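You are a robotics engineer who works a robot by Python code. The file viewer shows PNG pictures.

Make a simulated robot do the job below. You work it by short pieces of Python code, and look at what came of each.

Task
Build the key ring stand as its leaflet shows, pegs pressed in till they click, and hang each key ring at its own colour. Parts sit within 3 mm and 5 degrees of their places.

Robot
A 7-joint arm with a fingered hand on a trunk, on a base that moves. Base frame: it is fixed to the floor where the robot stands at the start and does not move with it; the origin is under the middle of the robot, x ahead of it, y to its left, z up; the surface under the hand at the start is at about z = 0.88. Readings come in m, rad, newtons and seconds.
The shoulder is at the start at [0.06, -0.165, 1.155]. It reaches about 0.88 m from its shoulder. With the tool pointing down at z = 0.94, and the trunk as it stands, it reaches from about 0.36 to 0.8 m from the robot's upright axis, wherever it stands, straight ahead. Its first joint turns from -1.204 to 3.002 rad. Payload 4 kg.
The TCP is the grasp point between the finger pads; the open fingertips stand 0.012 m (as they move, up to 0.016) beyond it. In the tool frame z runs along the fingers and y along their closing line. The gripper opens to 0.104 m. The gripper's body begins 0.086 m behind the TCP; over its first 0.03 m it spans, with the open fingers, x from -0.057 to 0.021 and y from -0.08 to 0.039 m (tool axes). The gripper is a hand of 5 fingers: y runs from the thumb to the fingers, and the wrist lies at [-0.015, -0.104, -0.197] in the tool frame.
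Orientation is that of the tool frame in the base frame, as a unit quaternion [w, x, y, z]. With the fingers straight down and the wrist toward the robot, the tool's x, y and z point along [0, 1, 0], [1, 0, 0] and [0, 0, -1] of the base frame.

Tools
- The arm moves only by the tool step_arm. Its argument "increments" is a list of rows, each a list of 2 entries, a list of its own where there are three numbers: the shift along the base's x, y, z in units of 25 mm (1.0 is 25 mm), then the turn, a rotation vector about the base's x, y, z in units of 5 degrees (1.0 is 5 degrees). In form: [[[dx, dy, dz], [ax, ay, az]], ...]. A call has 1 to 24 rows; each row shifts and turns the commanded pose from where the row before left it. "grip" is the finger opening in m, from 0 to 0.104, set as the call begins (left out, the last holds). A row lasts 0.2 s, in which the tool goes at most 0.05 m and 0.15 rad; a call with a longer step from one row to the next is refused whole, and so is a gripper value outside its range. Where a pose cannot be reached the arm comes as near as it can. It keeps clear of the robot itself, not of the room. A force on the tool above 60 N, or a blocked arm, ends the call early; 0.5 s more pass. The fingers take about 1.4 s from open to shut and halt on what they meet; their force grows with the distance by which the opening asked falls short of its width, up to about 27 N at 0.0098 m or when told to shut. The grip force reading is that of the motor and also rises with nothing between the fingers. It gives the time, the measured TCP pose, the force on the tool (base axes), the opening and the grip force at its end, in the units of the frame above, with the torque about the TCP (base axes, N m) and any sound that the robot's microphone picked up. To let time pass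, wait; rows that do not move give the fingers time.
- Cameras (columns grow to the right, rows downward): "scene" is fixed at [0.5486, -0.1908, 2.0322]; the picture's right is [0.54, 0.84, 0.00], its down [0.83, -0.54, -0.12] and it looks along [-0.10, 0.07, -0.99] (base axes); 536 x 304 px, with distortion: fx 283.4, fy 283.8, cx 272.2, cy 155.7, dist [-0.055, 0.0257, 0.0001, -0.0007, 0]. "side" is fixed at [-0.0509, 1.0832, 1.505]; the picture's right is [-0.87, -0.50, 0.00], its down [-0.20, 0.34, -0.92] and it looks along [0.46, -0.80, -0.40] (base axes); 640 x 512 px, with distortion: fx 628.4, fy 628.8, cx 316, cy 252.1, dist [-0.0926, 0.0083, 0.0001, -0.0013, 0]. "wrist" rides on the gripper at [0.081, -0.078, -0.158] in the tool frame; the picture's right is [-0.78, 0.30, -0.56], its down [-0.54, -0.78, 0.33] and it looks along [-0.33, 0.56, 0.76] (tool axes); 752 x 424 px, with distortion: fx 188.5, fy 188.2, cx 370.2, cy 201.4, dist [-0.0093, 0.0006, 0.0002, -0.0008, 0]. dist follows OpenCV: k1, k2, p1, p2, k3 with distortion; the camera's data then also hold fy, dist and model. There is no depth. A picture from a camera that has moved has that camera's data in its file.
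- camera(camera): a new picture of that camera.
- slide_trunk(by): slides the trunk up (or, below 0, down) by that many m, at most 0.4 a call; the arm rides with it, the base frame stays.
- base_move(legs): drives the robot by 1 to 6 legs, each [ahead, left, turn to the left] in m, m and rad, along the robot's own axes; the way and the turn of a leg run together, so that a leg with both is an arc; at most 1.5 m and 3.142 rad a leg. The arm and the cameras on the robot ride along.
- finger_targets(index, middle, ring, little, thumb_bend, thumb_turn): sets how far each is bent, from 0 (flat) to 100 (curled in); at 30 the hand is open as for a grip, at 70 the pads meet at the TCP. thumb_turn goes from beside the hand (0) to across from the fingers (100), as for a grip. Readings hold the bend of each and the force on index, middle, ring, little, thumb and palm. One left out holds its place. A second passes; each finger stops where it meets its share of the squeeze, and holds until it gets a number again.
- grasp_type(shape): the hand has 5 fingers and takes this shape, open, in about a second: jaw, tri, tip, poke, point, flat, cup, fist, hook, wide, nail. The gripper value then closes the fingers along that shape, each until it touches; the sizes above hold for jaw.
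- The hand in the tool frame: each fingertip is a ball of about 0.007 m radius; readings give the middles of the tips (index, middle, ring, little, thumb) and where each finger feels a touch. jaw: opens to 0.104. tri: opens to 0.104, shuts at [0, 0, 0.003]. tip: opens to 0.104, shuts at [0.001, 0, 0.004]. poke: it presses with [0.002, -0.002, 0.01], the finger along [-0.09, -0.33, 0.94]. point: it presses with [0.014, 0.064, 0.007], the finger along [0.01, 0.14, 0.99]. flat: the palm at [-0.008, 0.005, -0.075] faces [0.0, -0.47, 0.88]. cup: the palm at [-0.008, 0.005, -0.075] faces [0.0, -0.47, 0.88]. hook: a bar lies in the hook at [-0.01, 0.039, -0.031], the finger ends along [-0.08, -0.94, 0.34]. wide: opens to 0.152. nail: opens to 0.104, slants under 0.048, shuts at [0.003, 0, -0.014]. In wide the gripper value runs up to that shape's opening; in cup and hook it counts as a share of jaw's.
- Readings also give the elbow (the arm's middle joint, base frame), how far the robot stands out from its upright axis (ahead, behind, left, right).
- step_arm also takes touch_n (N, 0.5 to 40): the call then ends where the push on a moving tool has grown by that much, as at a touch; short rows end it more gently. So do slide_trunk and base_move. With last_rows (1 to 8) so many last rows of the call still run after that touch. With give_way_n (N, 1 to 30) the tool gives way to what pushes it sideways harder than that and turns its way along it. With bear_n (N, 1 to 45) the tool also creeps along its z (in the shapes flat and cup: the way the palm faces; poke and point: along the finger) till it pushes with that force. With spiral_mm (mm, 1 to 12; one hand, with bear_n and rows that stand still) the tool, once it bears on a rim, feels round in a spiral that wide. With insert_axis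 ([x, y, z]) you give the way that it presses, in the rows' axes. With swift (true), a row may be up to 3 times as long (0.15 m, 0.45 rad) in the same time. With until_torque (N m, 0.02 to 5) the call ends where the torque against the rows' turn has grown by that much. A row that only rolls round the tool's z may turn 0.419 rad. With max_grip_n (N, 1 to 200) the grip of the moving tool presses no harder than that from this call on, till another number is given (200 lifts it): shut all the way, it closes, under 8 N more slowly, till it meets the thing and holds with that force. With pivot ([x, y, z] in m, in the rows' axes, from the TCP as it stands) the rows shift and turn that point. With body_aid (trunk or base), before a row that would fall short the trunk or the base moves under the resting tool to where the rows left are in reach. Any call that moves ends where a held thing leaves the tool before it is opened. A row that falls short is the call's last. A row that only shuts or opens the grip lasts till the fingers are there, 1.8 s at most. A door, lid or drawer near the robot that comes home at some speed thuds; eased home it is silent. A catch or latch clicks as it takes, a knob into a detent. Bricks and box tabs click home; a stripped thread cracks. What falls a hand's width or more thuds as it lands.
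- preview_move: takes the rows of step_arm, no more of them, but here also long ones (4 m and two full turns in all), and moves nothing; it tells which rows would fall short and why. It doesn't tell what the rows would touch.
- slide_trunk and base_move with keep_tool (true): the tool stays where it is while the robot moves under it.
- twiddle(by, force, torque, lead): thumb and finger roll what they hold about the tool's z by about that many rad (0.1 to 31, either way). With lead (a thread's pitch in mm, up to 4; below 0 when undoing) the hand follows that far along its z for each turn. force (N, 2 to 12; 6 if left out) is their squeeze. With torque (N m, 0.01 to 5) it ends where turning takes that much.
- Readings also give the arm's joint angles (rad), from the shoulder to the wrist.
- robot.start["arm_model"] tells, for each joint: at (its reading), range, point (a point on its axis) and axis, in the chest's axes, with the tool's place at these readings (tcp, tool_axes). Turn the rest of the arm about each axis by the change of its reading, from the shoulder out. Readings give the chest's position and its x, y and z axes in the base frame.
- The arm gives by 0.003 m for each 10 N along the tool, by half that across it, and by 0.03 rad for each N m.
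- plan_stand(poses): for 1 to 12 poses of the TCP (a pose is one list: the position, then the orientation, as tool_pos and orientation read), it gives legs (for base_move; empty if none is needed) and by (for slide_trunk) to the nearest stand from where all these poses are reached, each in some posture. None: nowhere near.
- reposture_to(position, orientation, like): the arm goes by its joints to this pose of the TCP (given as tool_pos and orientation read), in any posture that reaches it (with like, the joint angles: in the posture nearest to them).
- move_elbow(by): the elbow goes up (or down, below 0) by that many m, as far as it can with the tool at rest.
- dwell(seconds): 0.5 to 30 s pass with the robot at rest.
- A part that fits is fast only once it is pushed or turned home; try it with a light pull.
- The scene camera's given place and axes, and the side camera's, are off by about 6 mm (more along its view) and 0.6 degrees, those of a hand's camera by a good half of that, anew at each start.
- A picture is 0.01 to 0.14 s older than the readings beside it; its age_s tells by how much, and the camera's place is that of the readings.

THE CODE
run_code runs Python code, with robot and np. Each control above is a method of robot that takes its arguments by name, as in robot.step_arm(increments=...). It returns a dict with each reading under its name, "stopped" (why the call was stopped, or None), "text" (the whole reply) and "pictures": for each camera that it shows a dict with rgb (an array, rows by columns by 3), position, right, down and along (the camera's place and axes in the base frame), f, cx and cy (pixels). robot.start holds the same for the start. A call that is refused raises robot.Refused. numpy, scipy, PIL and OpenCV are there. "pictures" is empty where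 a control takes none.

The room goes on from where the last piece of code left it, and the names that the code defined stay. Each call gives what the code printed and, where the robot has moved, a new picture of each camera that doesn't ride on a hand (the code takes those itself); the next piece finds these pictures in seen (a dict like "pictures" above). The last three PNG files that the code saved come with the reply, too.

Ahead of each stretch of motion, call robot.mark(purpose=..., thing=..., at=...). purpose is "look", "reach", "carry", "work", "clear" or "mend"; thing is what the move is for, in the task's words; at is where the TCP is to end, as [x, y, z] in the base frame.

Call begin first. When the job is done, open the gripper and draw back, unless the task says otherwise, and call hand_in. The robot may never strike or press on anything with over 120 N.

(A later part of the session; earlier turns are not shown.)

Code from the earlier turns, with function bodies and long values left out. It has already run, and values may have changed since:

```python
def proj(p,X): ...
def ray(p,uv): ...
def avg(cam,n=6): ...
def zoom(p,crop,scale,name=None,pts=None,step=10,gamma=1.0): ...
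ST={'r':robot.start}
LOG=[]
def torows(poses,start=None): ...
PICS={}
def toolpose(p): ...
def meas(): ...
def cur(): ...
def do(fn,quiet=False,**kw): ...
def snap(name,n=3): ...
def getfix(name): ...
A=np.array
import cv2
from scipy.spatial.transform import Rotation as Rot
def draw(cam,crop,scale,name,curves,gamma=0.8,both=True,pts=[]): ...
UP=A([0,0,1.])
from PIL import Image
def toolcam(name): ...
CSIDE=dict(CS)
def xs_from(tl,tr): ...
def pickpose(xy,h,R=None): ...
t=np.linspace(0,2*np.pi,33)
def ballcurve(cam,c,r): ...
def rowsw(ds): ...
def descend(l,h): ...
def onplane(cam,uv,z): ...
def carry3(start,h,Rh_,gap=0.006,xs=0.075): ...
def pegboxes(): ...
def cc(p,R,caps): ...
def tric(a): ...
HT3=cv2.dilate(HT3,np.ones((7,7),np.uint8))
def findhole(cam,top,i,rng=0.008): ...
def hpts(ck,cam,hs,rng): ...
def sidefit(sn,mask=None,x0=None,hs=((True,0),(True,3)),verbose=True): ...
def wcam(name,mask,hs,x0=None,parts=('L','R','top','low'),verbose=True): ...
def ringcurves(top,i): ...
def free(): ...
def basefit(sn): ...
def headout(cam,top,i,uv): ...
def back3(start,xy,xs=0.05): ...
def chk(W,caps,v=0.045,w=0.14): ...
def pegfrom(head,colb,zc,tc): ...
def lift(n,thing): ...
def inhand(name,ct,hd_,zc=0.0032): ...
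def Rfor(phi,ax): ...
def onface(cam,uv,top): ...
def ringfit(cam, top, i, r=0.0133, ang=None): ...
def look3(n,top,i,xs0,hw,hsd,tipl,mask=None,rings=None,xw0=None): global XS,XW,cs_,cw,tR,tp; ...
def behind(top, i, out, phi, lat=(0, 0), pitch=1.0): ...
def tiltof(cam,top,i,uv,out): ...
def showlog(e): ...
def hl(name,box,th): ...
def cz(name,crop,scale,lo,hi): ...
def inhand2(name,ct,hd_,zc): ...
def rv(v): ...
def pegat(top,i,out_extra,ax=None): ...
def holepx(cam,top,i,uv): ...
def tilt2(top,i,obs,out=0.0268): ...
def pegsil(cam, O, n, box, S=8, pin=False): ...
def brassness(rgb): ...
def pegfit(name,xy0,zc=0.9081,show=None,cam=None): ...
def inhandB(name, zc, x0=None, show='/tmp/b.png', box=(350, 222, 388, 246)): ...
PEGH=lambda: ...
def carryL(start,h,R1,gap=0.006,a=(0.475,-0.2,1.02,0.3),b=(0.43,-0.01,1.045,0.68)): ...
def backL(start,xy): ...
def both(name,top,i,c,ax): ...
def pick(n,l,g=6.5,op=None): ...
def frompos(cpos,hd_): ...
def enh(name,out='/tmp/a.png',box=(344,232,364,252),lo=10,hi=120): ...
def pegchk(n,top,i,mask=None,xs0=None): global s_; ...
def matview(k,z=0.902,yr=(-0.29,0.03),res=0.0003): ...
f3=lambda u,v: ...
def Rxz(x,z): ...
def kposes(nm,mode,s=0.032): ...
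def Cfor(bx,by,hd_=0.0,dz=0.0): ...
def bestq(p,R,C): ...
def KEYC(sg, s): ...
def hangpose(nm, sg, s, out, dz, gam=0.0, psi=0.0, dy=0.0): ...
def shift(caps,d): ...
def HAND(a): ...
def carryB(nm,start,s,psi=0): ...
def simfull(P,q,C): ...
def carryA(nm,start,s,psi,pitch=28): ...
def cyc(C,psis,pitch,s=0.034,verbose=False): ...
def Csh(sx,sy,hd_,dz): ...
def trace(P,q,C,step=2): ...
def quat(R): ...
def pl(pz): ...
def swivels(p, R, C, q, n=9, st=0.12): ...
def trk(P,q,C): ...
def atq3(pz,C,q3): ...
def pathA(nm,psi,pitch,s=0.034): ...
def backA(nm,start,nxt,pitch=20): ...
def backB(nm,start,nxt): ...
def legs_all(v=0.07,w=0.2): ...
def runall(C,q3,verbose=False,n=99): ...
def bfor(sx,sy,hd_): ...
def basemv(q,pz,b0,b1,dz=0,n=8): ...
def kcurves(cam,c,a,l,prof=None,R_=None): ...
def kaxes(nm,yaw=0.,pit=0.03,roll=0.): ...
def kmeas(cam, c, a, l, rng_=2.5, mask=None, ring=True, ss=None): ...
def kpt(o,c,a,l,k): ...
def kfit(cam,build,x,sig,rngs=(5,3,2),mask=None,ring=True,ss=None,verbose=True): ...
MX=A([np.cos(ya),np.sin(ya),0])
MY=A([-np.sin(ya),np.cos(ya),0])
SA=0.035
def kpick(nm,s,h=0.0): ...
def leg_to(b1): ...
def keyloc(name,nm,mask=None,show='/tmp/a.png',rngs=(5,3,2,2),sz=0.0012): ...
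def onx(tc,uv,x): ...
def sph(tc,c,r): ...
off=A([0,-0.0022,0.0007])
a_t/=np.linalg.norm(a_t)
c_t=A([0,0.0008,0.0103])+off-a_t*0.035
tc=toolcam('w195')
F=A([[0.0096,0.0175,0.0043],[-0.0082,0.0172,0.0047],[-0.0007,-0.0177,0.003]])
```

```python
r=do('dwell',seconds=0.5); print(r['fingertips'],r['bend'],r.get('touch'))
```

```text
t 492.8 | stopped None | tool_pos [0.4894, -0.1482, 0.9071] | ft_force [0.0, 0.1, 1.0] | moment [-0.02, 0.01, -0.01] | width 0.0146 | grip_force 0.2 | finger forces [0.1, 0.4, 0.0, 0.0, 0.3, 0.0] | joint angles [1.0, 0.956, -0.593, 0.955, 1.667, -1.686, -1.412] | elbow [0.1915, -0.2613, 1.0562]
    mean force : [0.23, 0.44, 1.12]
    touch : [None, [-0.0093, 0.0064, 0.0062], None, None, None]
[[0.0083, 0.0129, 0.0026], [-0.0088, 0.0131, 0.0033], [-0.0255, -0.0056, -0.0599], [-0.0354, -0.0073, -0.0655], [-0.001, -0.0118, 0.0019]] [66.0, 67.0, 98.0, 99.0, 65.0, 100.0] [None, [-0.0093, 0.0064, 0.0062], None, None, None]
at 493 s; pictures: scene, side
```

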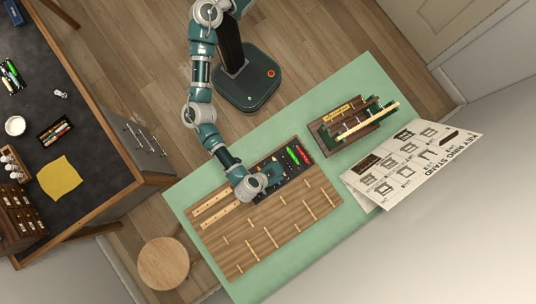

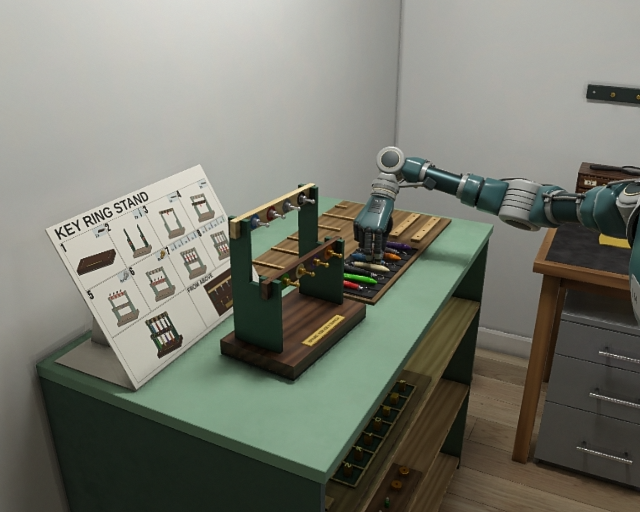

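```python
rows=rowsw([[0,-0.9,0.3],[0,-0.6,0]]+[[0,0,-0.9]]*8)
for rw in rows[:2]: rw[1]=[float(x) for x in MX*2.0/5]
r=do('step_arm',increments=rows[:2],grip=0.0178)
print(r['fingertips'])
r=do('step_arm',increments=rows[2:],touch_n=2.0)
print(r['fingertips'],r['bend'])
snap('w198',6)
c_,a_,l_,g_=keyloc('w198','blue',sz=0.002)
for nm in ('orange',): keyloc('w198',nm,show=None,sz=0.003,rngs=(6,4,2,2))
```

```text
t 493.7 | stopped None | tool_pos [0.4915, -0.15, 0.907] | ft_force [0.4, 1.1, 1.7] | moment [-0.01, 0.0, -0.01] | width 0.0179 | grip_force 0.1 | finger forces [0.0, 0.0, 0.0, 0.0, 1.2, 0.0] | joint angles [0.988, 0.953, -0.564, 0.913, 1.71, -1.691, -1.452] | elbow [0.1885, -0.2625, 1.0521]
    touch : [None, None, None, None, [0.0046, -0.0194, 0.0121]]
[[0.0089, 0.0164, 0.004], [-0.0091, 0.0164, 0.0042], [-0.0253, -0.0072, -0.0556], [-0.0372, -0.0087, -0.0613], [-0.0005, -0.0157, 0.0033]]
t 494.9 | stopped stopped in row 3: the force on the tool changed by as much as was asked; the commanded pose now lies on the row's line, as far along as the tool got | tool_pos [0.491, -0.1505, 0.9071] | ft_force [-1.0, -0.8, -0.6] | moment [-0.03, 0.01, -0.01] | width 0.0174 | grip_force 0.0 | finger forces [0.0, 0.0, 0.0, 0.1, 0.1, 0.0] | joint angles [0.99, 0.951, -0.562, 0.909, 1.71, -1.696, -1.45] | elbow [0.1869, -0.2615, 1.0557]
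    stopped in row 3 : the force on the tool changed by as much as was asked; the commanded pose now lies on the row's line, as far along as the tool got
[[0.0089, 0.0164, 0.004], [-0.0091, 0.0164, 0.0042], [-0.025, -0.0068, -0.0553], [-0.0372, -0.0087, -0.0613], [-0.0001, -0.0174, 0.0038]] [63.0, 63.0, 95.0, 96.0, 63.0, 100.0]
n body 21 ring 21, med res 0.18 px
w198 blue ring [ 0.4545 -0.1504  0.8979] x [  0.    3.   -0.5 -36.1  33.5  -9.5] grip point in tool [-1.  -0.5 10.3] axis [-0.998 -0.044 -0.041]
n body 45 ring 20, med res 0.20 px
w198 orange ring [ 0.5455 -0.1857  0.9014] x [ 1.3 -2.2  2.4 11.  32.8 22.5] grip point in tool [-10.6 -37.3   3.9] axis [ 1.     0.002 -0.028]
at 495 s; pictures: scene, side, a.png
```

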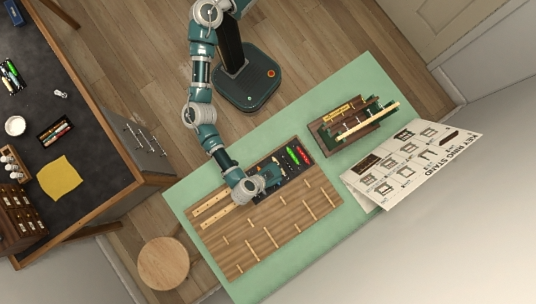

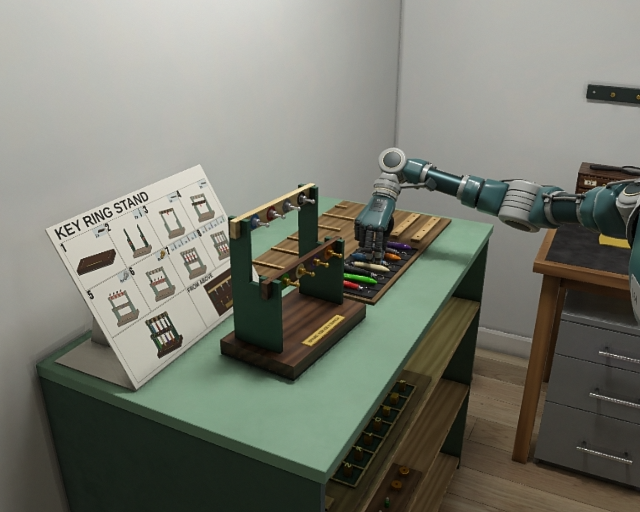

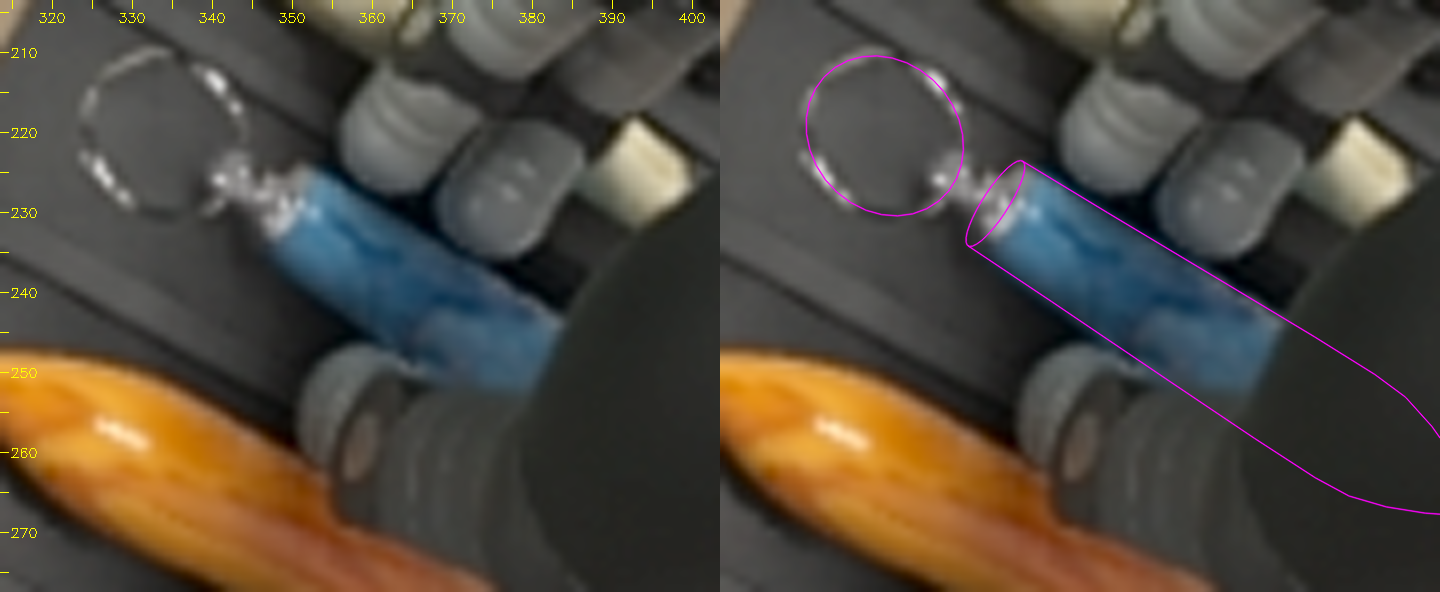

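```python
r=do('step_arm',increments=rowsw([[0,0.3,-1.5],[0,0.2,-1.5],[0,0,0]]))
print(r['fingertips'],r['bend'])
if r['ft_force'][2]<8:
    r=do('step_arm',increments=rowsw([[0,0,-0.6],[0,0,0],[0,0,0]]),grip=0.0,max_grip_n=7.5)
    print(r['fingertips'],r['bend'])
snap('w199',6)
c_,a_,l_,g_=keyloc('w199','blue',sz=0.002)
```

```text
t 496.0 | stopped None | tool_pos [0.4912, -0.1512, 0.9055] | ft_force [0.0, -1.9, 3.4] | moment [-0.1, 0.02, -0.04] | width 0.0184 | grip_force 0.1 | finger forces [0.0, 0.1, 0.0, 0.1, 4.6, 0.0] | joint angles [0.99, 0.949, -0.564, 0.902, 1.707, -1.695, -1.457] | elbow [0.1884, -0.2627, 1.0561]
    touch : [None, None, None, None, [-0.0008, -0.019, 0.0118]]
[[0.0089, 0.0164, 0.004], [-0.0091, 0.0164, 0.0042], [-0.025, -0.0068, -0.0553], [-0.0372, -0.0087, -0.0613], [-0.0001, -0.0191, 0.0033]] [63.0, 63.0, 95.0, 96.0, 62.0, 100.0]
t 497.6 | stopped None | tool_pos [0.4912, -0.1515, 0.9054] | ft_force [0.5, -2.4, 2.9] | moment [-0.02, -0.02, 0.02] | width 0.0084 | grip_force 7.6 | finger forces [2.7, 2.5, 0.1, 0.0, 8.8, 0.0] | joint angles [0.99, 0.949, -0.564, 0.902, 1.707, -1.695, -1.457] | elbow [0.1884, -0.2627, 1.0561]
    mean force : [-0.69, -1.54, 2.92]
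    touch : [[0.0093, 0.0006, 0.0057], [-0.0088, 0.0026, 0.005], None, None, [-0.0009, -0.0149, 0.007]]
[[0.0091, 0.0054, 0.0037], [-0.0086, 0.0067, 0.0022], [-0.025, -0.0075, -0.061], [-0.0363, -0.0077, -0.0675], [0.0, -0.0167, 0.0026]] [70.0, 70.0, 99.0, 100.0, 63.0, 100.0]
n body 17 ring 19, med res 0.29 px
w199 blue ring [ 0.4558 -0.1588  0.8976] x [ 1.4 -5.4 -0.8  5.1 35.3 55.3] grip point in tool [-1.4 -6.7  7.7] axis [-0.999 -0.001 -0.038]
at 498 s; pictures: scene, side, a.png
```

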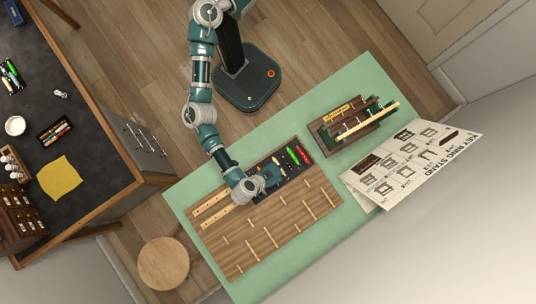

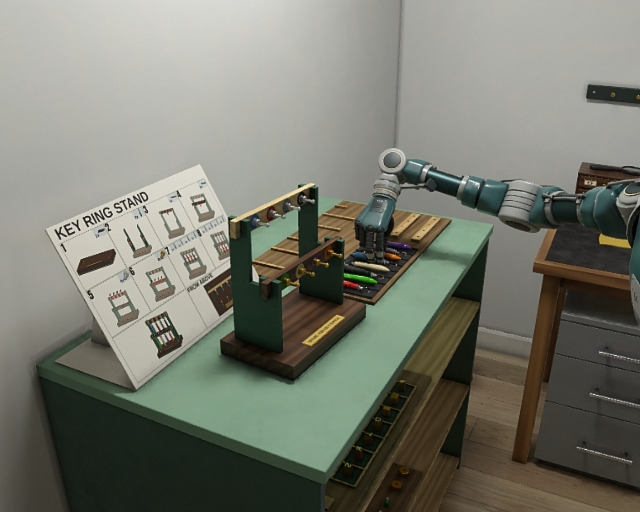

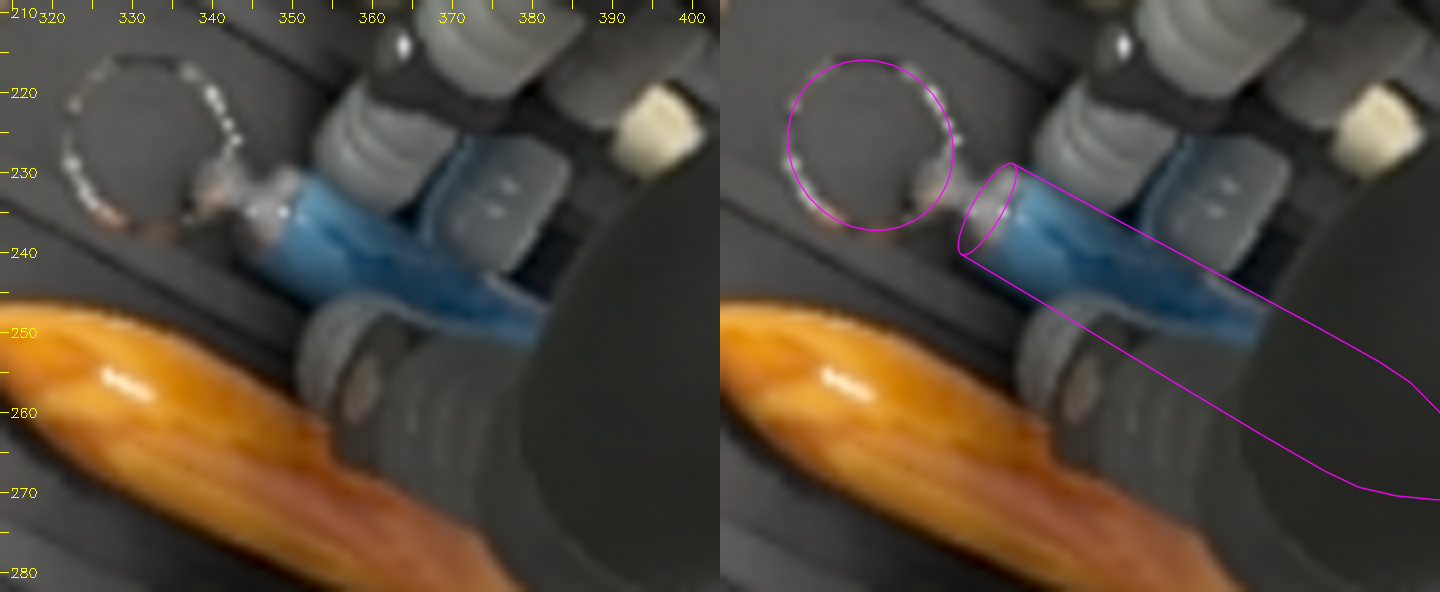

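```python
p0,R0=cur()
robot.mark(purpose='carry',thing='blue key ring',at=[float(x) for x in np.round(p0+[0,0.003,0.007],4)])
r=do('step_arm',increments=rowsw([[0,0.5,2.0],[0,1.2,2.5],[0,1.3,2.5],[0,0,0],[0,0,0]]))
print(r['fingertips'],r['bend'])
def keyhand(name,sg,s,x0=None,show='/tmp/a.png',rngs=(5,3,2,2),sig=None,mask=None,ring=True):
    # pose of the held key ring in the tool frame: shift of the grip point, yaw, pitch, roll
    tc=toolcam(name)
    def b(x):
        R=Rot.from_rotvec([x[5],x[4],x[3]]).as_matrix(); a=R@A([-sg,0,0.]); return A(x[:3])-a*s,a,R@A([0,1.,0])
    x,obs,e=kfit(tc,b,[0,-0.002,0.007,0,0,0] if x0 is None else x0,[0.003,0.003,0.002,0.05,0.05,0.1] if sig is None else sig,rngs=rngs,mask=HT3 if mask is None else mask,ring=ring)
    print(name,'grip pt mm',np.round(x[:3]*1000,1),'yaw,pitch,roll deg',np.round(np.degrees(x[3:]),1),'ring',np.round(b(x)[0]*1000,1))
    if show: draw(tc,(315,200,400,268) if sg>0 else (300,190,400,268),8,show,kcurves(tc,*b(x)),gamma=0.7)
    return x,b(x)
snap('w200',6); xk,KH=keyhand('w200',1,SA,[-0.001,-0.003,0.0075,0,-0.035,0])
```

```text
t 498.9 | stopped None | tool_pos [0.4909, -0.1473, 0.9105] | ft_force [0.8, -0.5, -0.1] | moment [0.0, 0.0, 0.02] | width 0.0069 | grip_force 4.8 | finger forces [1.9, 1.8, 0.1, 0.1, 3.7, 0.0] | joint angles [0.995, 0.948, -0.56, 0.915, 1.709, -1.7, -1.44] | elbow [0.1904, -0.262, 1.0549]
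    mean force : [0.05, -0.2, -0.41]
    touch : [[0.0091, 0.0024, 0.0076], [-0.0082, 0.0018, 0.0074], None, None, [0.0003, -0.011, 0.006]]
[[0.0091, 0.0054, 0.0037], [-0.0084, 0.0074, 0.0038], [-0.0244, -0.0056, -0.063], [-0.0359, -0.0068, -0.0688], [0.0, -0.016, 0.0034]] [70.0, 70.0, 100.0, 100.0, 64.0, 100.0]
n body 1 ring 21, med res 0.12 px
w200 grip pt mm [-1.3 -5.2  8.4] yaw,pitch,roll deg [-2.9  0.1  2.7] ring [33.7 -6.9  8.4]
at 499 s; pictures: scene, side, a.png
```

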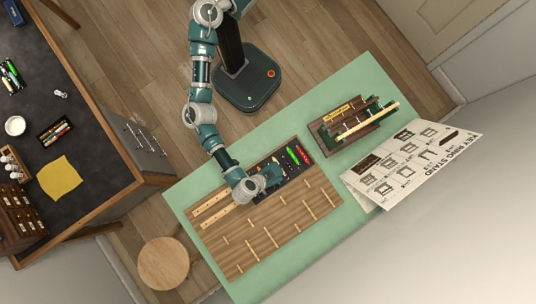

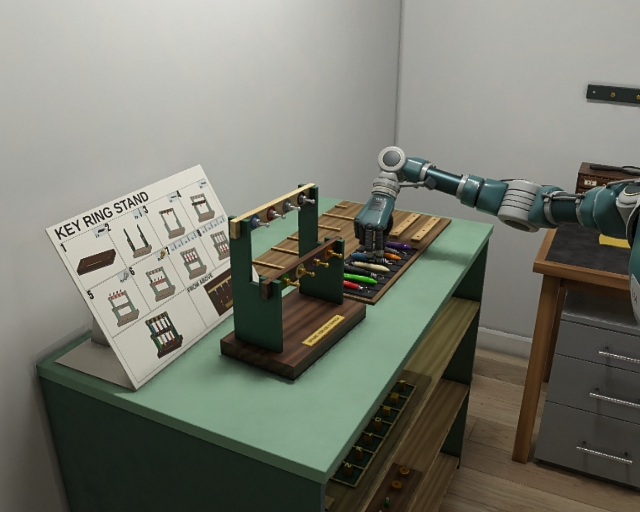

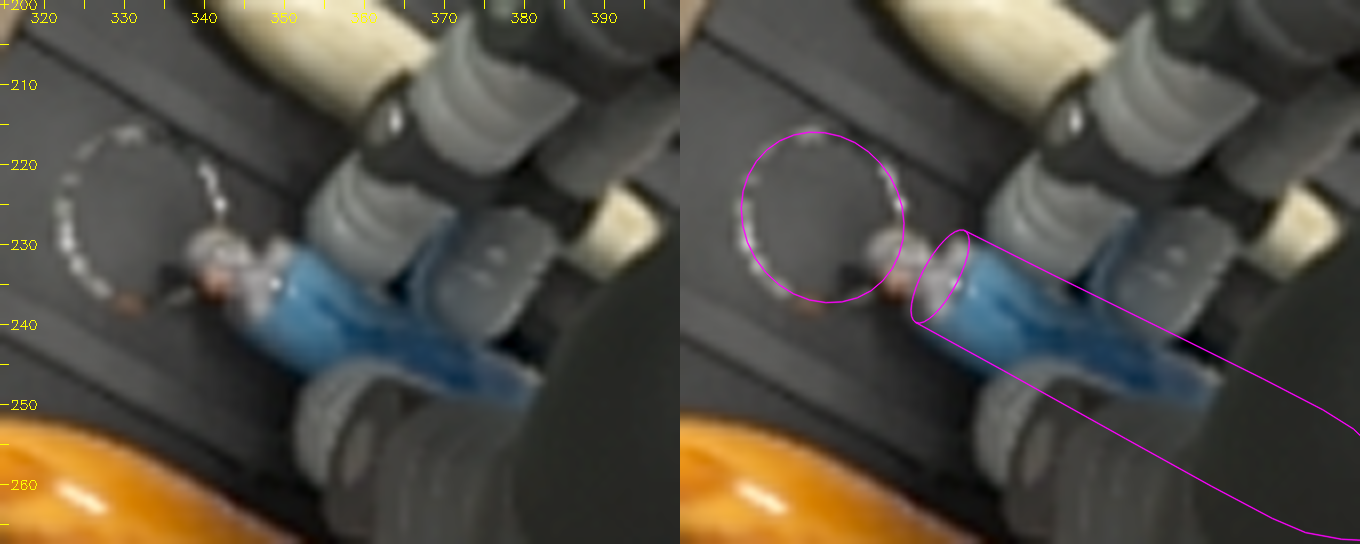

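```python
def fmask(name,r_=None,grow=0.0012):
    tc=toolcam(name); F=A((r_ or ST['r'])['fingertips'])+A([0,-0.0022,0.0007]); m=np.zeros((424,752),np.uint8)
    def cap(a,b,rad):
        pts_=np.vstack([proj(tc,sph(tc,a,rad+grow)),proj(tc,sph(tc,b,rad+grow))]); cv2.fillConvexPoly(m,cv2.convexHull(np.round(pts_).astype(np.int32)),1)
    for f in F[:2]: cap(f,f+[0,0.012,-0.009],0.0068); cap(f+[0,0.012,-0.009],f+[0,0.023,-0.031],0.008)
    cap(F[4],F[4]+[0,-0.010,-0.0176],0.0078); cap(F[4]+[0,-0.010,-0.0176],A([0,-0.04,-0.06]),0.009)
    m[:,381:]|=HT3[:,381:].astype(np.uint8); return m.astype(bool)
r=do('dwell',seconds=2.0); print(r['fingertips'],r['bend'])
snap('w201',6); m=fmask('w201')
for k in ('w199','w200','w201'): xk,KH=keyhand(k,1,SA,[-0.001,-0.006,0.0075,0,-0.035,0],mask=m)
Image.fromarray(np.hstack([zoom(PICS[k],(315,205,395,262),6,gamma=0.7) for k in ('w199','w200','w201')])).save('/tmp/b.png')
s_=dict(CSIDE); s_['rgb']=avg('side',12)['rgb']; zoom(s_,(345,225,410,280),13,'/tmp/c.png',gamma=0.7,step=10)
```

```text
t 500.9 | stopped None | tool_pos [0.4908, -0.1475, 0.9104] | ft_force [0.1, -0.3, -0.6] | moment [0.02, 0.01, 0.0] | width 0.0063 | grip_force 4.5 | finger forces [2.0, 1.7, 0.0, 0.0, 3.6, 0.1] | joint angles [0.995, 0.948, -0.56, 0.915, 1.709, -1.7, -1.44] | elbow [0.1904, -0.262, 1.0549]
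    mean force : [-0.11, 0.03, 0.0]
    touch : [[0.0093, 0.0006, 0.0062], [-0.009, 0.0001, 0.0063], None, None, [-0.0004, -0.0098, 0.006]]
[[0.0091, 0.0054, 0.0037], [-0.0093, 0.0063, 0.0033], [-0.0259, -0.0049, -0.0614], [-0.0364, -0.0066, -0.0683], [0.0001, -0.0149, 0.0035]] [70.0, 70.0, 100.0, 100.0, 64.0, 100.0]
n body 3 ring 19, med res 0.15 px
w199 grip pt mm [-1.1 -2.7  8.3] yaw,pitch,roll deg [-5.7 -2.1  1.4] ring [33.7 -6.2  9.6]
n body 4 ring 20, med res 0.09 px
w200 grip pt mm [-1.4 -6.4  8.7] yaw,pitch,roll deg [-0.8  0.2  1.4] ring [33.6 -6.9  8.6]
n body 4 ring 16, med res 0.23 px
w201 grip pt mm [-1.6 -6.3 10.1] yaw,pitch,roll deg [-1.1  2.6  1.7] ring [33.4 -6.9  8.5]
at 501 s; pictures: scene, side, a.png, b.png, c.png
```

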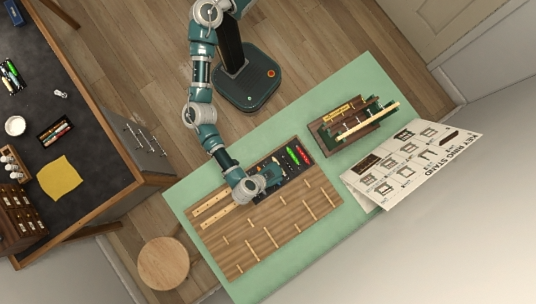

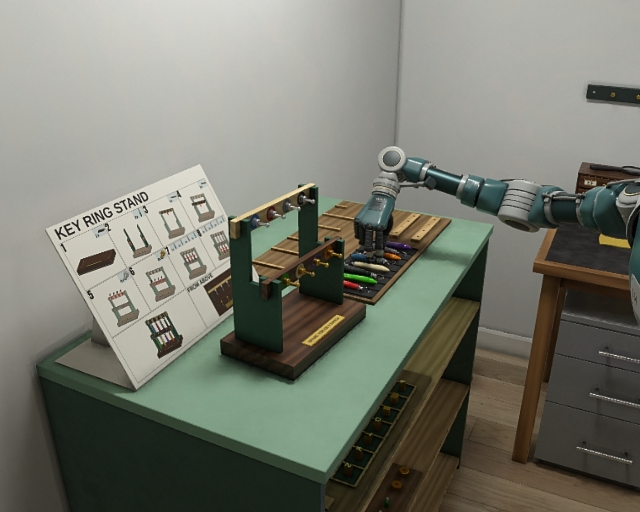

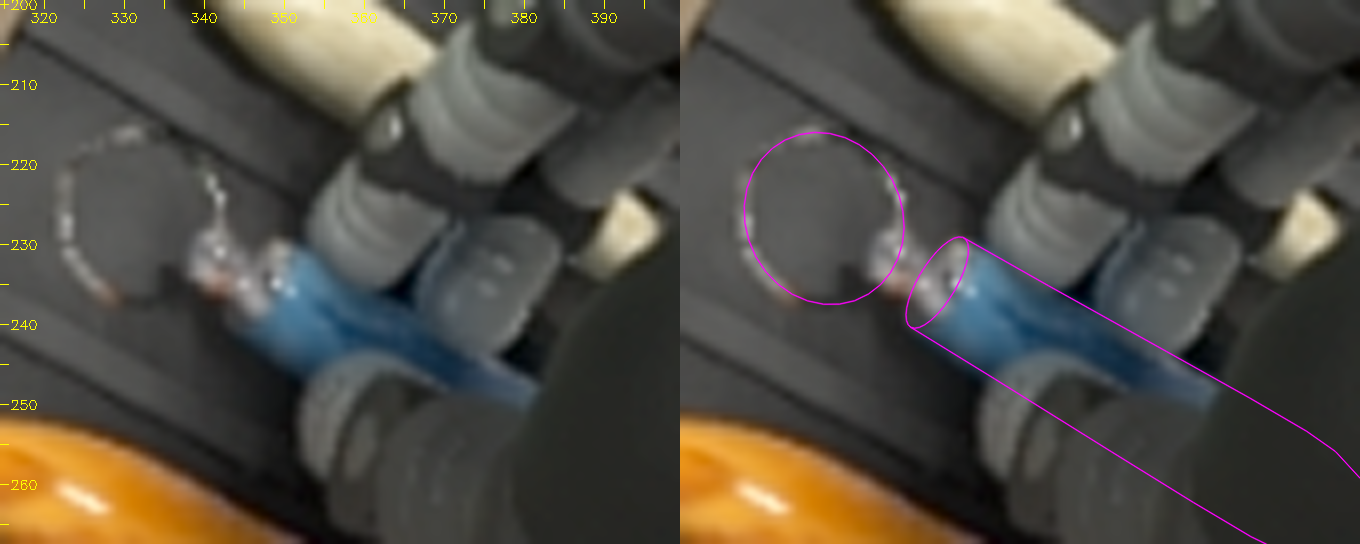

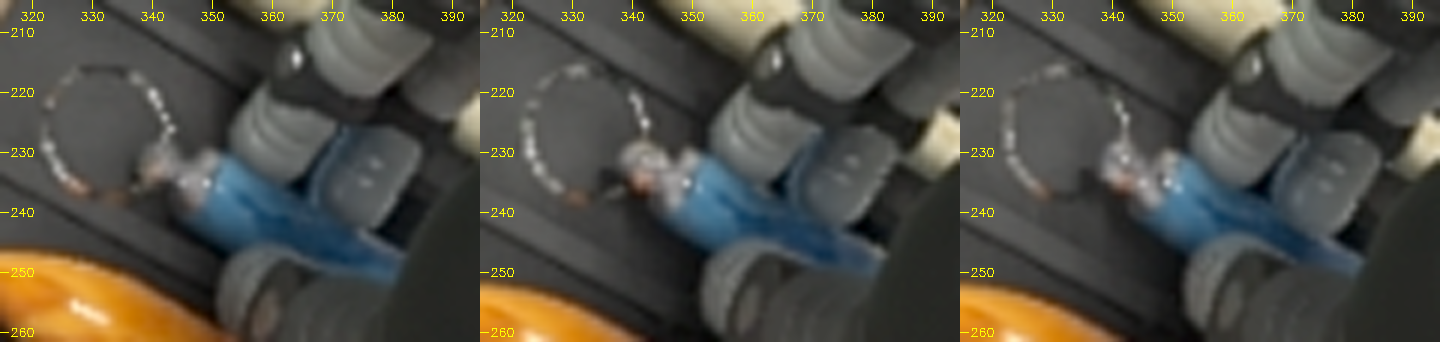

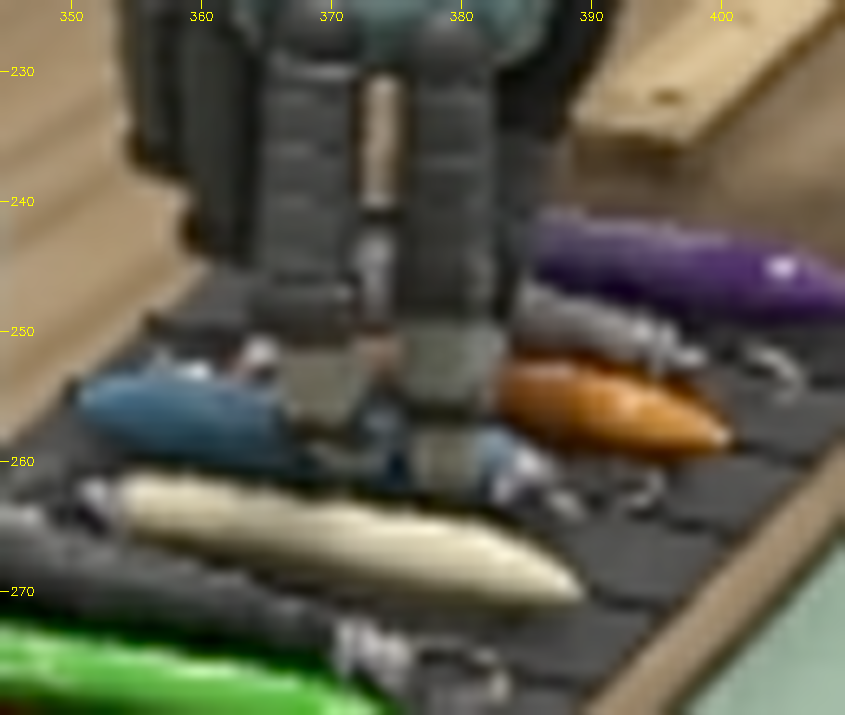

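```python
p0,R0=cur()
robot.mark(purpose='mend',thing='blue key ring',at=[float(x) for x in np.round(p0+[0,0,-0.007],4)])
rows=rowsw([[0,0,-1.8],[0,0,-1.5]])
for rw in rows: rw[1]=[float(x) for x in MX*0.7/5]
r=do('step_arm',increments=rows)
r=do('step_arm',increments=rowsw([[0,0,0]]),grip=0.0142); print(r['fingertips'])
r=do('step_arm',increments=rowsw([[0,0,-0.9]]*7),touch_n=3.0); print(r['fingertips'],r['bend'])
snap('w202',6); xk,KH=keyhand('w202',1,SA,[-0.001,-0.002,0.006,0,-0.035,0],mask=fmask('w202'))
```

```text
t 501.6 | stopped None | tool_pos [0.4901, -0.1466, 0.9085] | ft_force [-0.1, 0.1, 1.7] | moment [0.0, 0.01, 0.01] | width 0.0064 | grip_force 5.2 | finger forces [1.8, 2.0, 0.1, 0.0, 4.3, 0.0] | joint angles [0.988, 0.944, -0.552, 0.895, 1.721, -1.7, -1.456] | elbow [0.1898, -0.2601, 1.0549]
    touch : [[0.0082, 0.001, 0.0064], [-0.0089, 0.0015, 0.0057], None, None, [0.0005, -0.0102, 0.0058]]
t 502.6 | stopped None | tool_pos [0.4917, -0.1468, 0.9082] | ft_force [-0.9, 0.3, 0.7] | moment [-0.01, -0.02, 0.0] | width 0.013 | grip_force 0.1 | finger forces [0.0, 0.0, 0.0, 0.0, 0.5, 0.0] | joint angles [0.988, 0.942, -0.553, 0.895, 1.721, -1.7, -1.456] | elbow [0.1898, -0.2601, 1.0549]
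    mean force : [-0.06, -0.06, 1.38]
    touch : [None, None, None, None, [0.0044, -0.0215, 0.0115]]
[[0.0092, 0.0092, 0.0046], [-0.0087, 0.0096, 0.0043], [-0.0259, -0.0049, -0.0614], [-0.0364, -0.0066, -0.0683], [0.0001, -0.019, 0.0026]]
t 503.8 | stopped stopped in row 3: the force on the tool changed by as much as was asked; the commanded pose now lies on the row's line, as far along as the tool got | tool_pos [0.4914, -0.1469, 0.9081] | ft_force [-0.2, -0.7, 0.9] | moment [-0.04, -0.04, -0.01] | width 0.0145 | grip_force 0.1 | finger forces [0.0, 0.0, 0.0, 0.1, 0.5, 0.1] | joint angles [0.986, 0.944, -0.552, 0.897, 1.721, -1.7, -1.454] | elbow [0.1886, -0.2614, 1.0562]
    touch : [None, None, None, None, [0.0033, -0.0222, 0.0122]]
    stopped in row 3 : the force on the tool changed by as much as was asked; the commanded pose now lies on the row's line, as far along as the tool got
[[0.0092, 0.0092, 0.0046], [-0.0087, 0.0096, 0.0043], [-0.0259, -0.0049, -0.0614], [-0.0364, -0.0066, -0.0683], [-0.0006, -0.0186, 0.002]] [68.0, 68.0, 100.0, 100.0, 62.0, 100.0]
n body 5 ring 19, med res 0.19 px
w202 grip pt mm [-2.5 -3.5  9.8] yaw,pitch,roll deg [-4.4 -2.   4.5] ring [32.4 -6.2 10.9]
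at 504 s; pictures: scene, side, a.png
```

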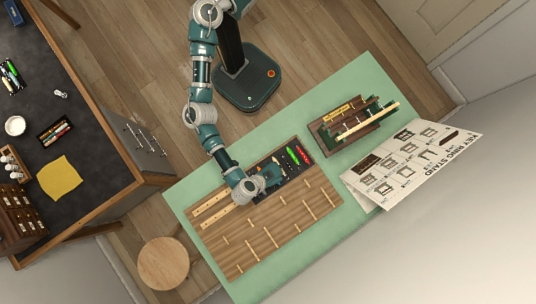

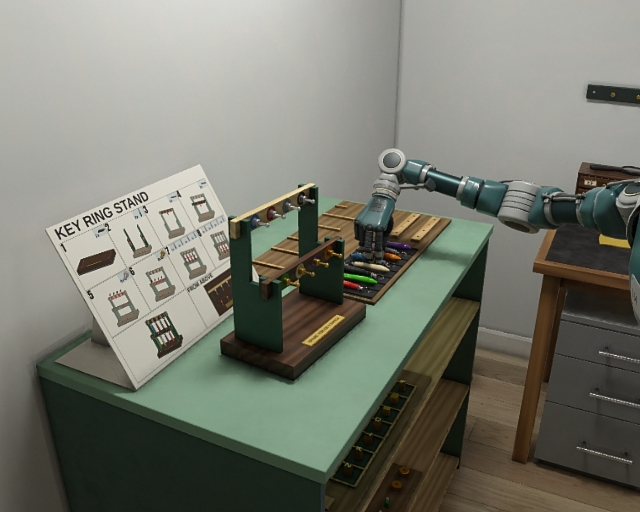

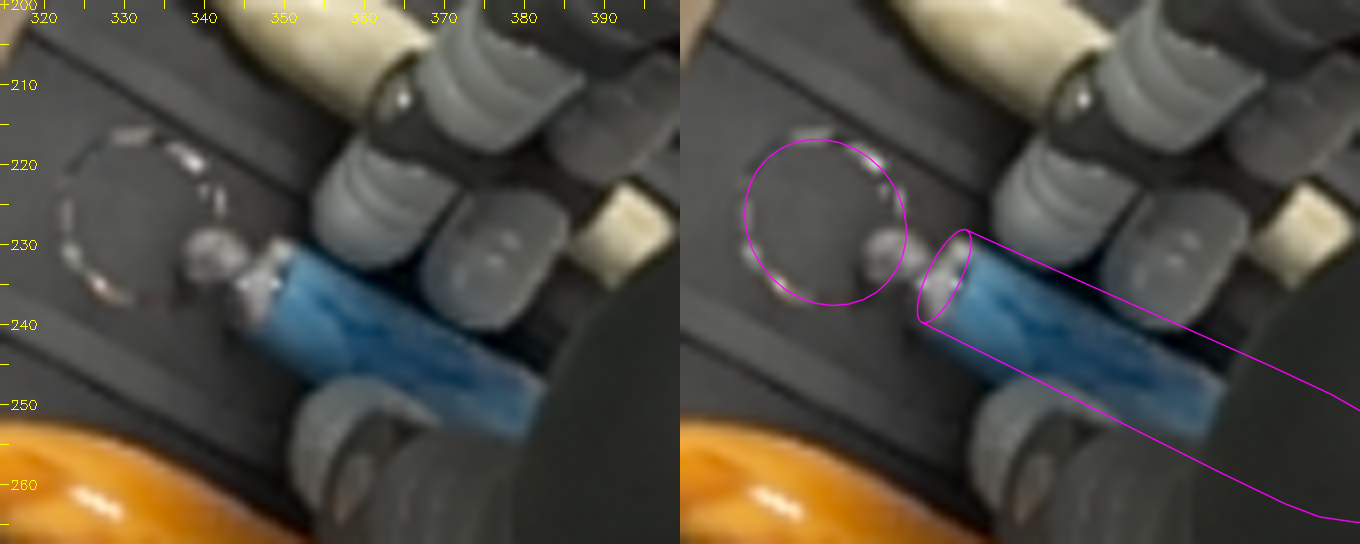

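```python
import inspect
p=snap('w203',6)
zoom(p,(300,170,420,280),8,'/tmp/a.png',gamma=0.7)
s_=dict(CSIDE); s_['rgb']=getfix('s')['rgb']
c_=np.round(proj(s_,A([0.49,-0.147,0.91]))).astype(int); print(c_)
zoom(s_,(c_[0]-60,c_[1]-50,c_[0]+60,c_[1]+40),8,'/tmp/b.png',gamma=0.7)
Image.fromarray(p['rgb']).save('/tmp/c.png')
```

```text
[375 257]
at 504 s; pictures: a.png, b.png, c.png
```

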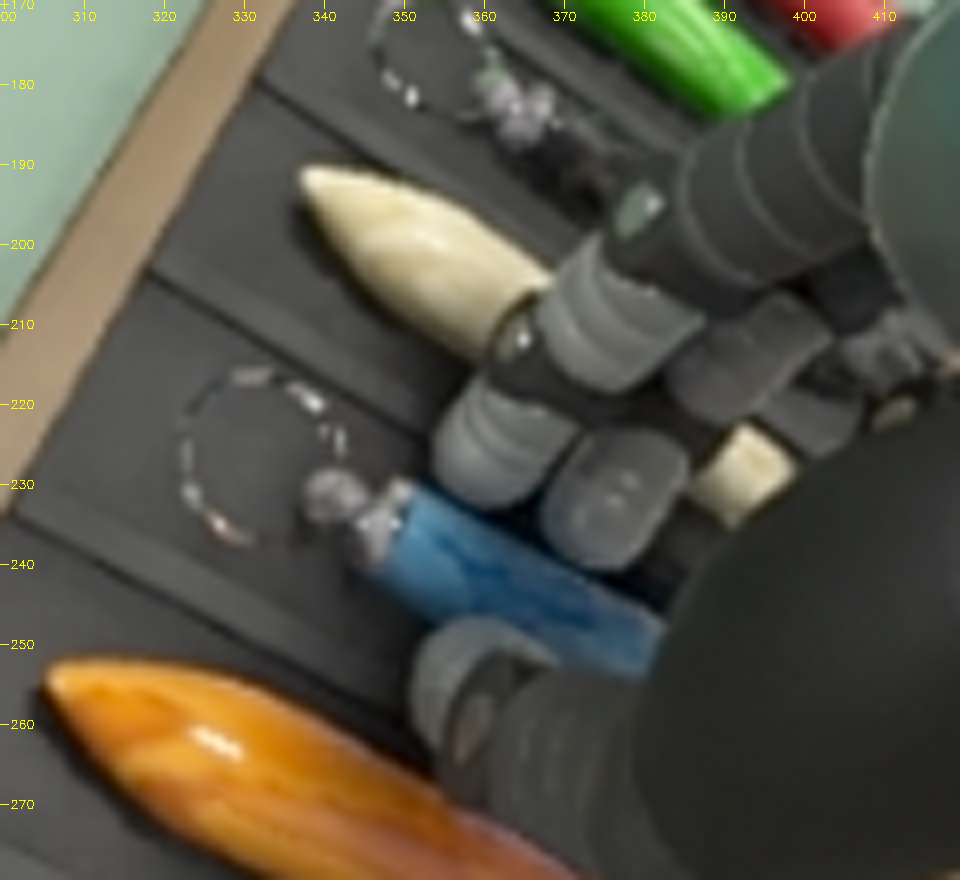

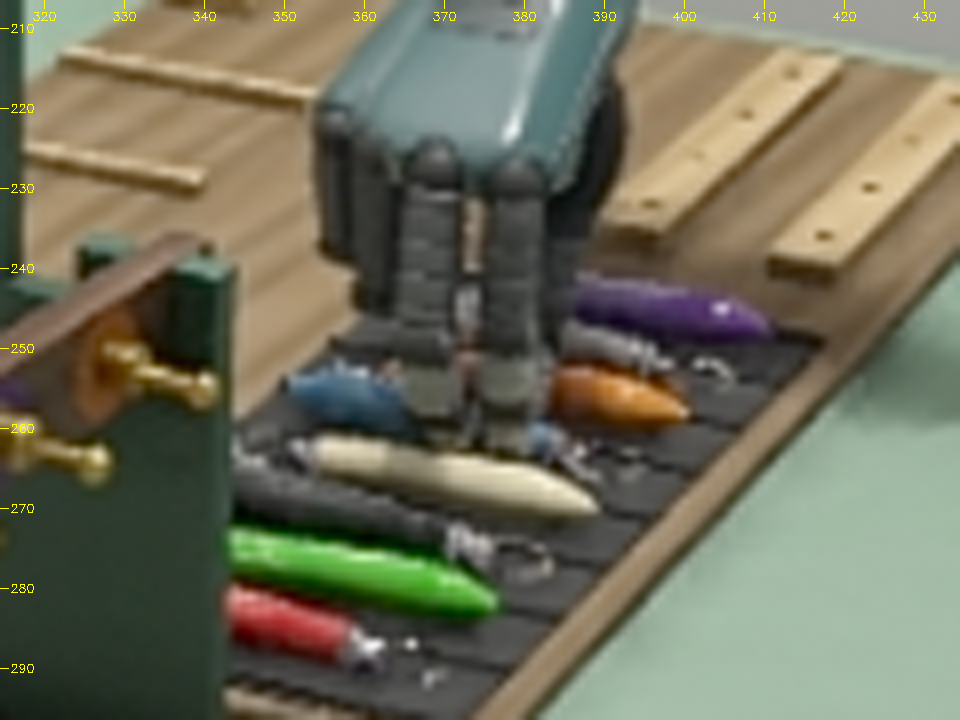

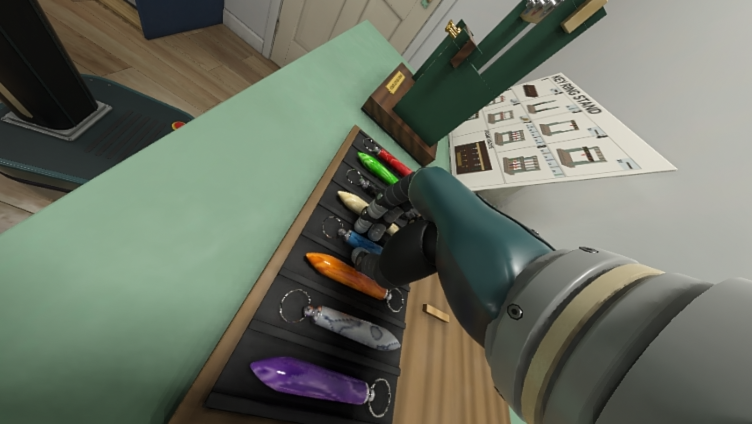

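```python
def Rq(q): return Rot.from_quat([q[1],q[2],q[3],q[0]]).as_matrix()
for fn,kw,r in LOG[-22:]:
    if 'tool_pos' not in r: continue
    R=Rq(r['orientation']); p=A(r['tool_pos']); F=A(r['fingertips'])
    W=lambda v:(lambda w:'(%.1f,%.1f)'%(1000*MY@(w-A([0.49,-0.147,0])),1000*w[2]))(p+R@A(v))
    print(fn,{k:v for k,v in kw.items() if k!='increments'},'t',r['t'],'tilt %.1f'%np.degrees(np.arcsin(R[2,1])),'TCP',W([0,0,0]),'w',r['width'],'F',r['ft_force'],r['finger forces'])
    print('     tips',W(F[0]),W(F[1]),W(F[4]),'tool',np.round(F[[0,1,4],1:]*1000,1).tolist(),'touch',[(i,W(x)) for i,x in enumerate(r['touch']) if x is not None])
```

```text
step_arm {} t 472.7 tilt 5.1 TCP (282.3,1031.7) w 0.0 F [1.1, -0.2, -0.2] [0.1, 0.0, 0.0, 0.0, 0.1, 0.0]
Traceback (most recent call last):
  File "code386", line 7, in <module>
    print('     tips',W(F[0]),W(F[1]),W(F[4]),'tool',np.round(F[[0,1,4],1:]*1000,1).tolist(),'touch',[(i,W(x)) for i,x in enumerate(r['touch']) if x is not None])
                                                                                                                                    ~^^^^^^^^^
KeyError: 'touch'
at 504 s; pictures: none, as the robot has not moved
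```

```python
def rep(r,o=A([0.49,-0.147,0])):
    R=Rq(r['orientation']); p=A(r['tool_pos']); F=A(r['fingertips'])
    W=lambda v:(lambda w:'(%.1f,%.1f)'%(1000*MY@(w-o),1000*w[2]))(p+R@A(v))
    print('   t',r['t'],'tilt %.1f'%np.degrees(np.arcsin(R[2,1])),'TCP',W([0,0,0]),'w',r['width'],'F',r['ft_force'],r['finger forces'])
    print('     tips',W(F[0]),W(F[1]),W(F[4]),'tool',np.round(F[[0,1,4],1:]*1000,1).tolist(),'touch',[(i,W(x)) for i,x in enumerate(r.get('touch',[])) if x is not None])
for fn,kw,r in LOG[-17:]:
    if 'tool_pos' not in r: continue
    print(fn,{k:v for k,v in kw.items() if k!='increments'}); rep(r)
```

```text
step_arm {}
   t 479.1 tilt 5.2 TCP (273.7,1032.2) w 0.02 F [-0.9, 0.0, 1.1] [0.1, 0.0, 0.1, 0.0, 0.1, 0.0]
     tips (292.0,1024.1) (290.0,1041.8) (256.0,1031.2) tool [[17.5, 4.3], [17.2, 4.7], [-17.7, 3.0]] touch []
step_arm {}
   t 482.5 tilt 0.1 TCP (1.8,944.1) w 0.0203 F [-0.8, 0.6, -0.4] [0.0, 0.1, 0.0, 0.0, 0.0, 0.0]
     tips (19.3,939.9) (19.1,939.4) (-15.9,941.1) tool [[17.5, 4.3], [17.2, 4.7], [-17.7, 3.0]] touch []
base_move {'legs': [[-0.0822783985454674, 0.06249483987456331, 0.302]], 'keep_tool': True}
   t 485.6 tilt 0.1 TCP (5.5,941.7) w 0.0203 F [-0.7, -0.8, 0.1] [0.1, 0.1, 0.0, 0.1, 0.0, 0.0]
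     tips (22.9,937.5) (22.8,937.0) (-12.2,938.7) tool [[17.5, 4.3], [17.2, 4.7], [-17.7, 3.0]] touch []
move_elbow {'by': -0.075}
   t 487.3 tilt 0.1 TCP (6.0,941.4) w 0.0203 F [1.6, -0.4, -0.4] [0.1, 0.1, 0.1, 0.0, 0.0, 0.0]
     tips (23.4,937.2) (23.3,936.7) (-11.7,938.4) tool [[17.5, 4.3], [17.2, 4.7], [-17.7, 3.0]] touch []
step_arm {}
   t 488.8 tilt 0.1 TCP (-1.2,919.1) w 0.0203 F [0.6, -0.6, 0.2] [0.0, 0.1, 0.0, 0.0, 0.0, 0.1]
     tips (16.2,914.9) (16.0,914.4) (-18.9,916.1) tool [[17.5, 4.3], [17.2, 4.7], [-17.7, 3.0]] touch []
step_arm {'touch_n': 1.5}
   t 490.9 tilt 0.0 TCP (-1.8,907.2) w 0.0203 F [0.1, 0.4, -0.2] [0.1, 0.3, 0.1, 0.0, 0.0, 0.0]
     tips (15.6,902.9) (15.4,902.5) (-19.5,904.2) tool [[17.5, 4.3], [17.2, 4.7], [-17.7, 3.0]] touch [(1, '(33.0,907.1)')]
step_arm {'touch_n': 2.0, 'grip': 0.016}
   t 492.2 tilt 0.1 TCP (-1.6,907.5) w 0.0134 F [-0.4, -0.4, 1.7] [0.5, 0.5, 0.1, 0.1, 0.6, 0.0]
     tips (11.2,904.9) (12.1,904.2) (-12.5,905.7) tool [[12.9, 2.6], [13.6, 3.3], [-10.9, 1.8]] touch [(0, '(5.4,900.7)'), (1, '(5.5,900.7)'), (4, '(-6.8,901.5)')]
dwell {'seconds': 0.5}
   t 492.8 tilt 0.1 TCP (-1.2,907.1) w 0.0146 F [0.0, 0.1, 1.0] [0.1, 0.4, 0.0, 0.0, 0.3, 0.0]
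     tips (11.6,904.5) (12.0,903.8) (-13.0,905.2) tool [[12.9, 2.6], [13.1, 3.3], [-11.8, 1.9]] touch [(1, '(5.3,900.9)')]
step_arm {'grip': 0.0178}
   t 493.7 tilt 4.0 TCP (-3.0,907.0) w 0.0179 F [0.4, 1.1, 1.7] [0.0, 0.0, 0.0, 0.0, 1.2, 0.0]
     tips (13.5,904.1) (13.7,904.0) (-18.5,902.6) tool [[16.4, 4.0], [16.4, 4.2], [-15.7, 3.3]] touch [(4, '(-21.6,893.5)')]
step_arm {'touch_n': 2.0}
   t 494.9 tilt 4.0 TCP (-3.5,907.1) w 0.0174 F [-1.0, -0.8, -0.6] [0.0, 0.0, 0.0, 0.1, 0.1, 0.0]
     tips (13.0,904.3) (13.2,904.0) (-20.6,902.1) tool [[16.4, 4.0], [16.4, 4.2], [-17.4, 3.8]] touch []
step_arm {}
   t 496.0 tilt 3.9 TCP (-4.2,905.5) w 0.0184 F [0.0, -1.9, 3.4] [0.0, 0.1, 0.0, 0.1, 4.6, 0.0]
     tips (12.3,902.6) (12.5,902.4) (-23.1,900.9) tool [[16.4, 4.0], [16.4, 4.2], [-19.1, 3.3]] touch [(4, '(-22.4,892.4)')]
step_arm {'grip': 0.0, 'max_grip_n': 7.5}
   t 497.6 tilt 3.9 TCP (-4.5,905.4) w 0.0084 F [0.5, -2.4, 2.9] [2.7, 2.5, 0.1, 0.0, 8.8, 0.0]
     tips (1.0,902.1) (2.4,903.7) (-21.0,901.7) tool [[5.4, 3.7], [6.7, 2.2], [-16.7, 2.6]] touch [(0, '(-3.6,899.8)'), (1, '(-1.5,900.6)'), (4, '(-18.9,897.4)')]
step_arm {}
   t 498.9 tilt 4.0 TCP (-0.3,910.5) w 0.0069 F [0.8, -0.5, -0.1] [1.9, 1.8, 0.1, 0.1, 3.7, 0.0]
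     tips (5.2,907.2) (7.4,907.2) (-16.0,906.0) tool [[5.4, 3.7], [7.4, 3.8], [-16.0, 3.4]] touch [(0, '(2.5,903.1)'), (1, '(2.1,903.2)'), (4, '(-10.9,903.7)')]
dwell {'seconds': 2.0}
   t 500.9 tilt 4.0 TCP (-0.5,910.4) w 0.0063 F [0.1, -0.3, -0.6] [2.0, 1.7, 0.0, 0.0, 3.6, 0.1]
     tips (5.0,907.1) (6.1,907.5) (-15.1,905.9) tool [[5.4, 3.7], [6.3, 3.3], [-14.9, 3.5]] touch [(0, '(0.4,904.3)'), (1, '(0.1,904.1)'), (4, '(-9.9,903.7)')]
step_arm {}
   t 501.6 tilt 5.5 TCP (0.4,908.5) w 0.0064 F [-0.1, 0.1, 1.7] [1.8, 2.0, 0.1, 0.0, 4.3, 0.0]
     tips (6.0,905.4) (6.7,906.1) (-14.0,905.2) tool [[5.4, 3.7], [6.0, 2.9], [-14.6, 1.9]] touch [(0, '(1.9,902.3)'), (1, '(2.5,902.9)'), (4, '(-9.2,901.8)')]
step_arm {'grip': 0.0142}
   t 502.6 tilt 5.3 TCP (0.2,908.2) w 0.013 F [-0.9, 0.3, 0.7] [0.0, 0.0, 0.0, 0.0, 0.5, 0.0]
     tips (9.6,904.5) (10.2,904.8) (-18.5,903.9) tool [[9.2, 4.6], [9.6, 4.3], [-19.0, 2.6]] touch [(4, '(-20.3,894.8)')]
step_arm {'touch_n': 3.0}
   t 503.8 tilt 5.3 TCP (0.1,908.1) w 0.0145 F [-0.2, -0.7, 0.9] [0.0, 0.0, 0.0, 0.1, 0.5, 0.1]
     tips (9.5,904.4) (10.1,904.7) (-18.3,904.4) tool [[9.2, 4.6], [9.6, 4.3], [-18.6, 2.0]] touch [(4, '(-21.0,893.9)')]
at 504 s; pictures: none, as the robot has not moved
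```

```python
def Ptilt(deg): return Rot.from_rotvec(MX*np.radians(deg)).as_matrix()@Rxz(-MX,-UP)
print(np.degrees(np.arcsin(Ptilt(5)[2,1])), cur()[0], np.degrees(Rot.from_matrix(cur()[1]@Ptilt(5.3).T).as_rotvec()))
p0,R0=cur()
p1=p0-MY*0.0031; p1[2]=0.9079; p2=p1.copy(); p2[2]=0.9055; p3=p1.copy(); p3[2]=0.9042; p4=p1.copy(); p4[2]=0.9030
robot.mark(purpose='mend',thing='blue key ring',at=[float(x) for x in p4])
rows=torows([(p0-MY*0.0015+UP*0.0003,Ptilt(3.2)),(p1,Ptilt(1.2)),(p2,Ptilt(-0.5)),(p3,Ptilt(-1.5)),(p4,Ptilt(-1.5))])
print(np.round(A(rows),2).tolist())
```

```text
5.0 [ 0.4893 -0.1479  0.909 ] [-0.1027  0.3631  0.609 ]
[[[0.0, -0.06, 0.01], [-0.4, -0.09, -0.12]], [[0.0, -0.06, -0.06], [-0.4, -0.01, 0.0]], [[0.0, 0.0, -0.1], [-0.34, -0.01, 0.0]], [[0.0, 0.0, -0.05], [-0.2, -0.01, 0.0]], [[0.0, 0.0, -0.05], [0.0, 0.0, 0.0]]]
at 504 s; pictures: none, as the robot has not moved
```

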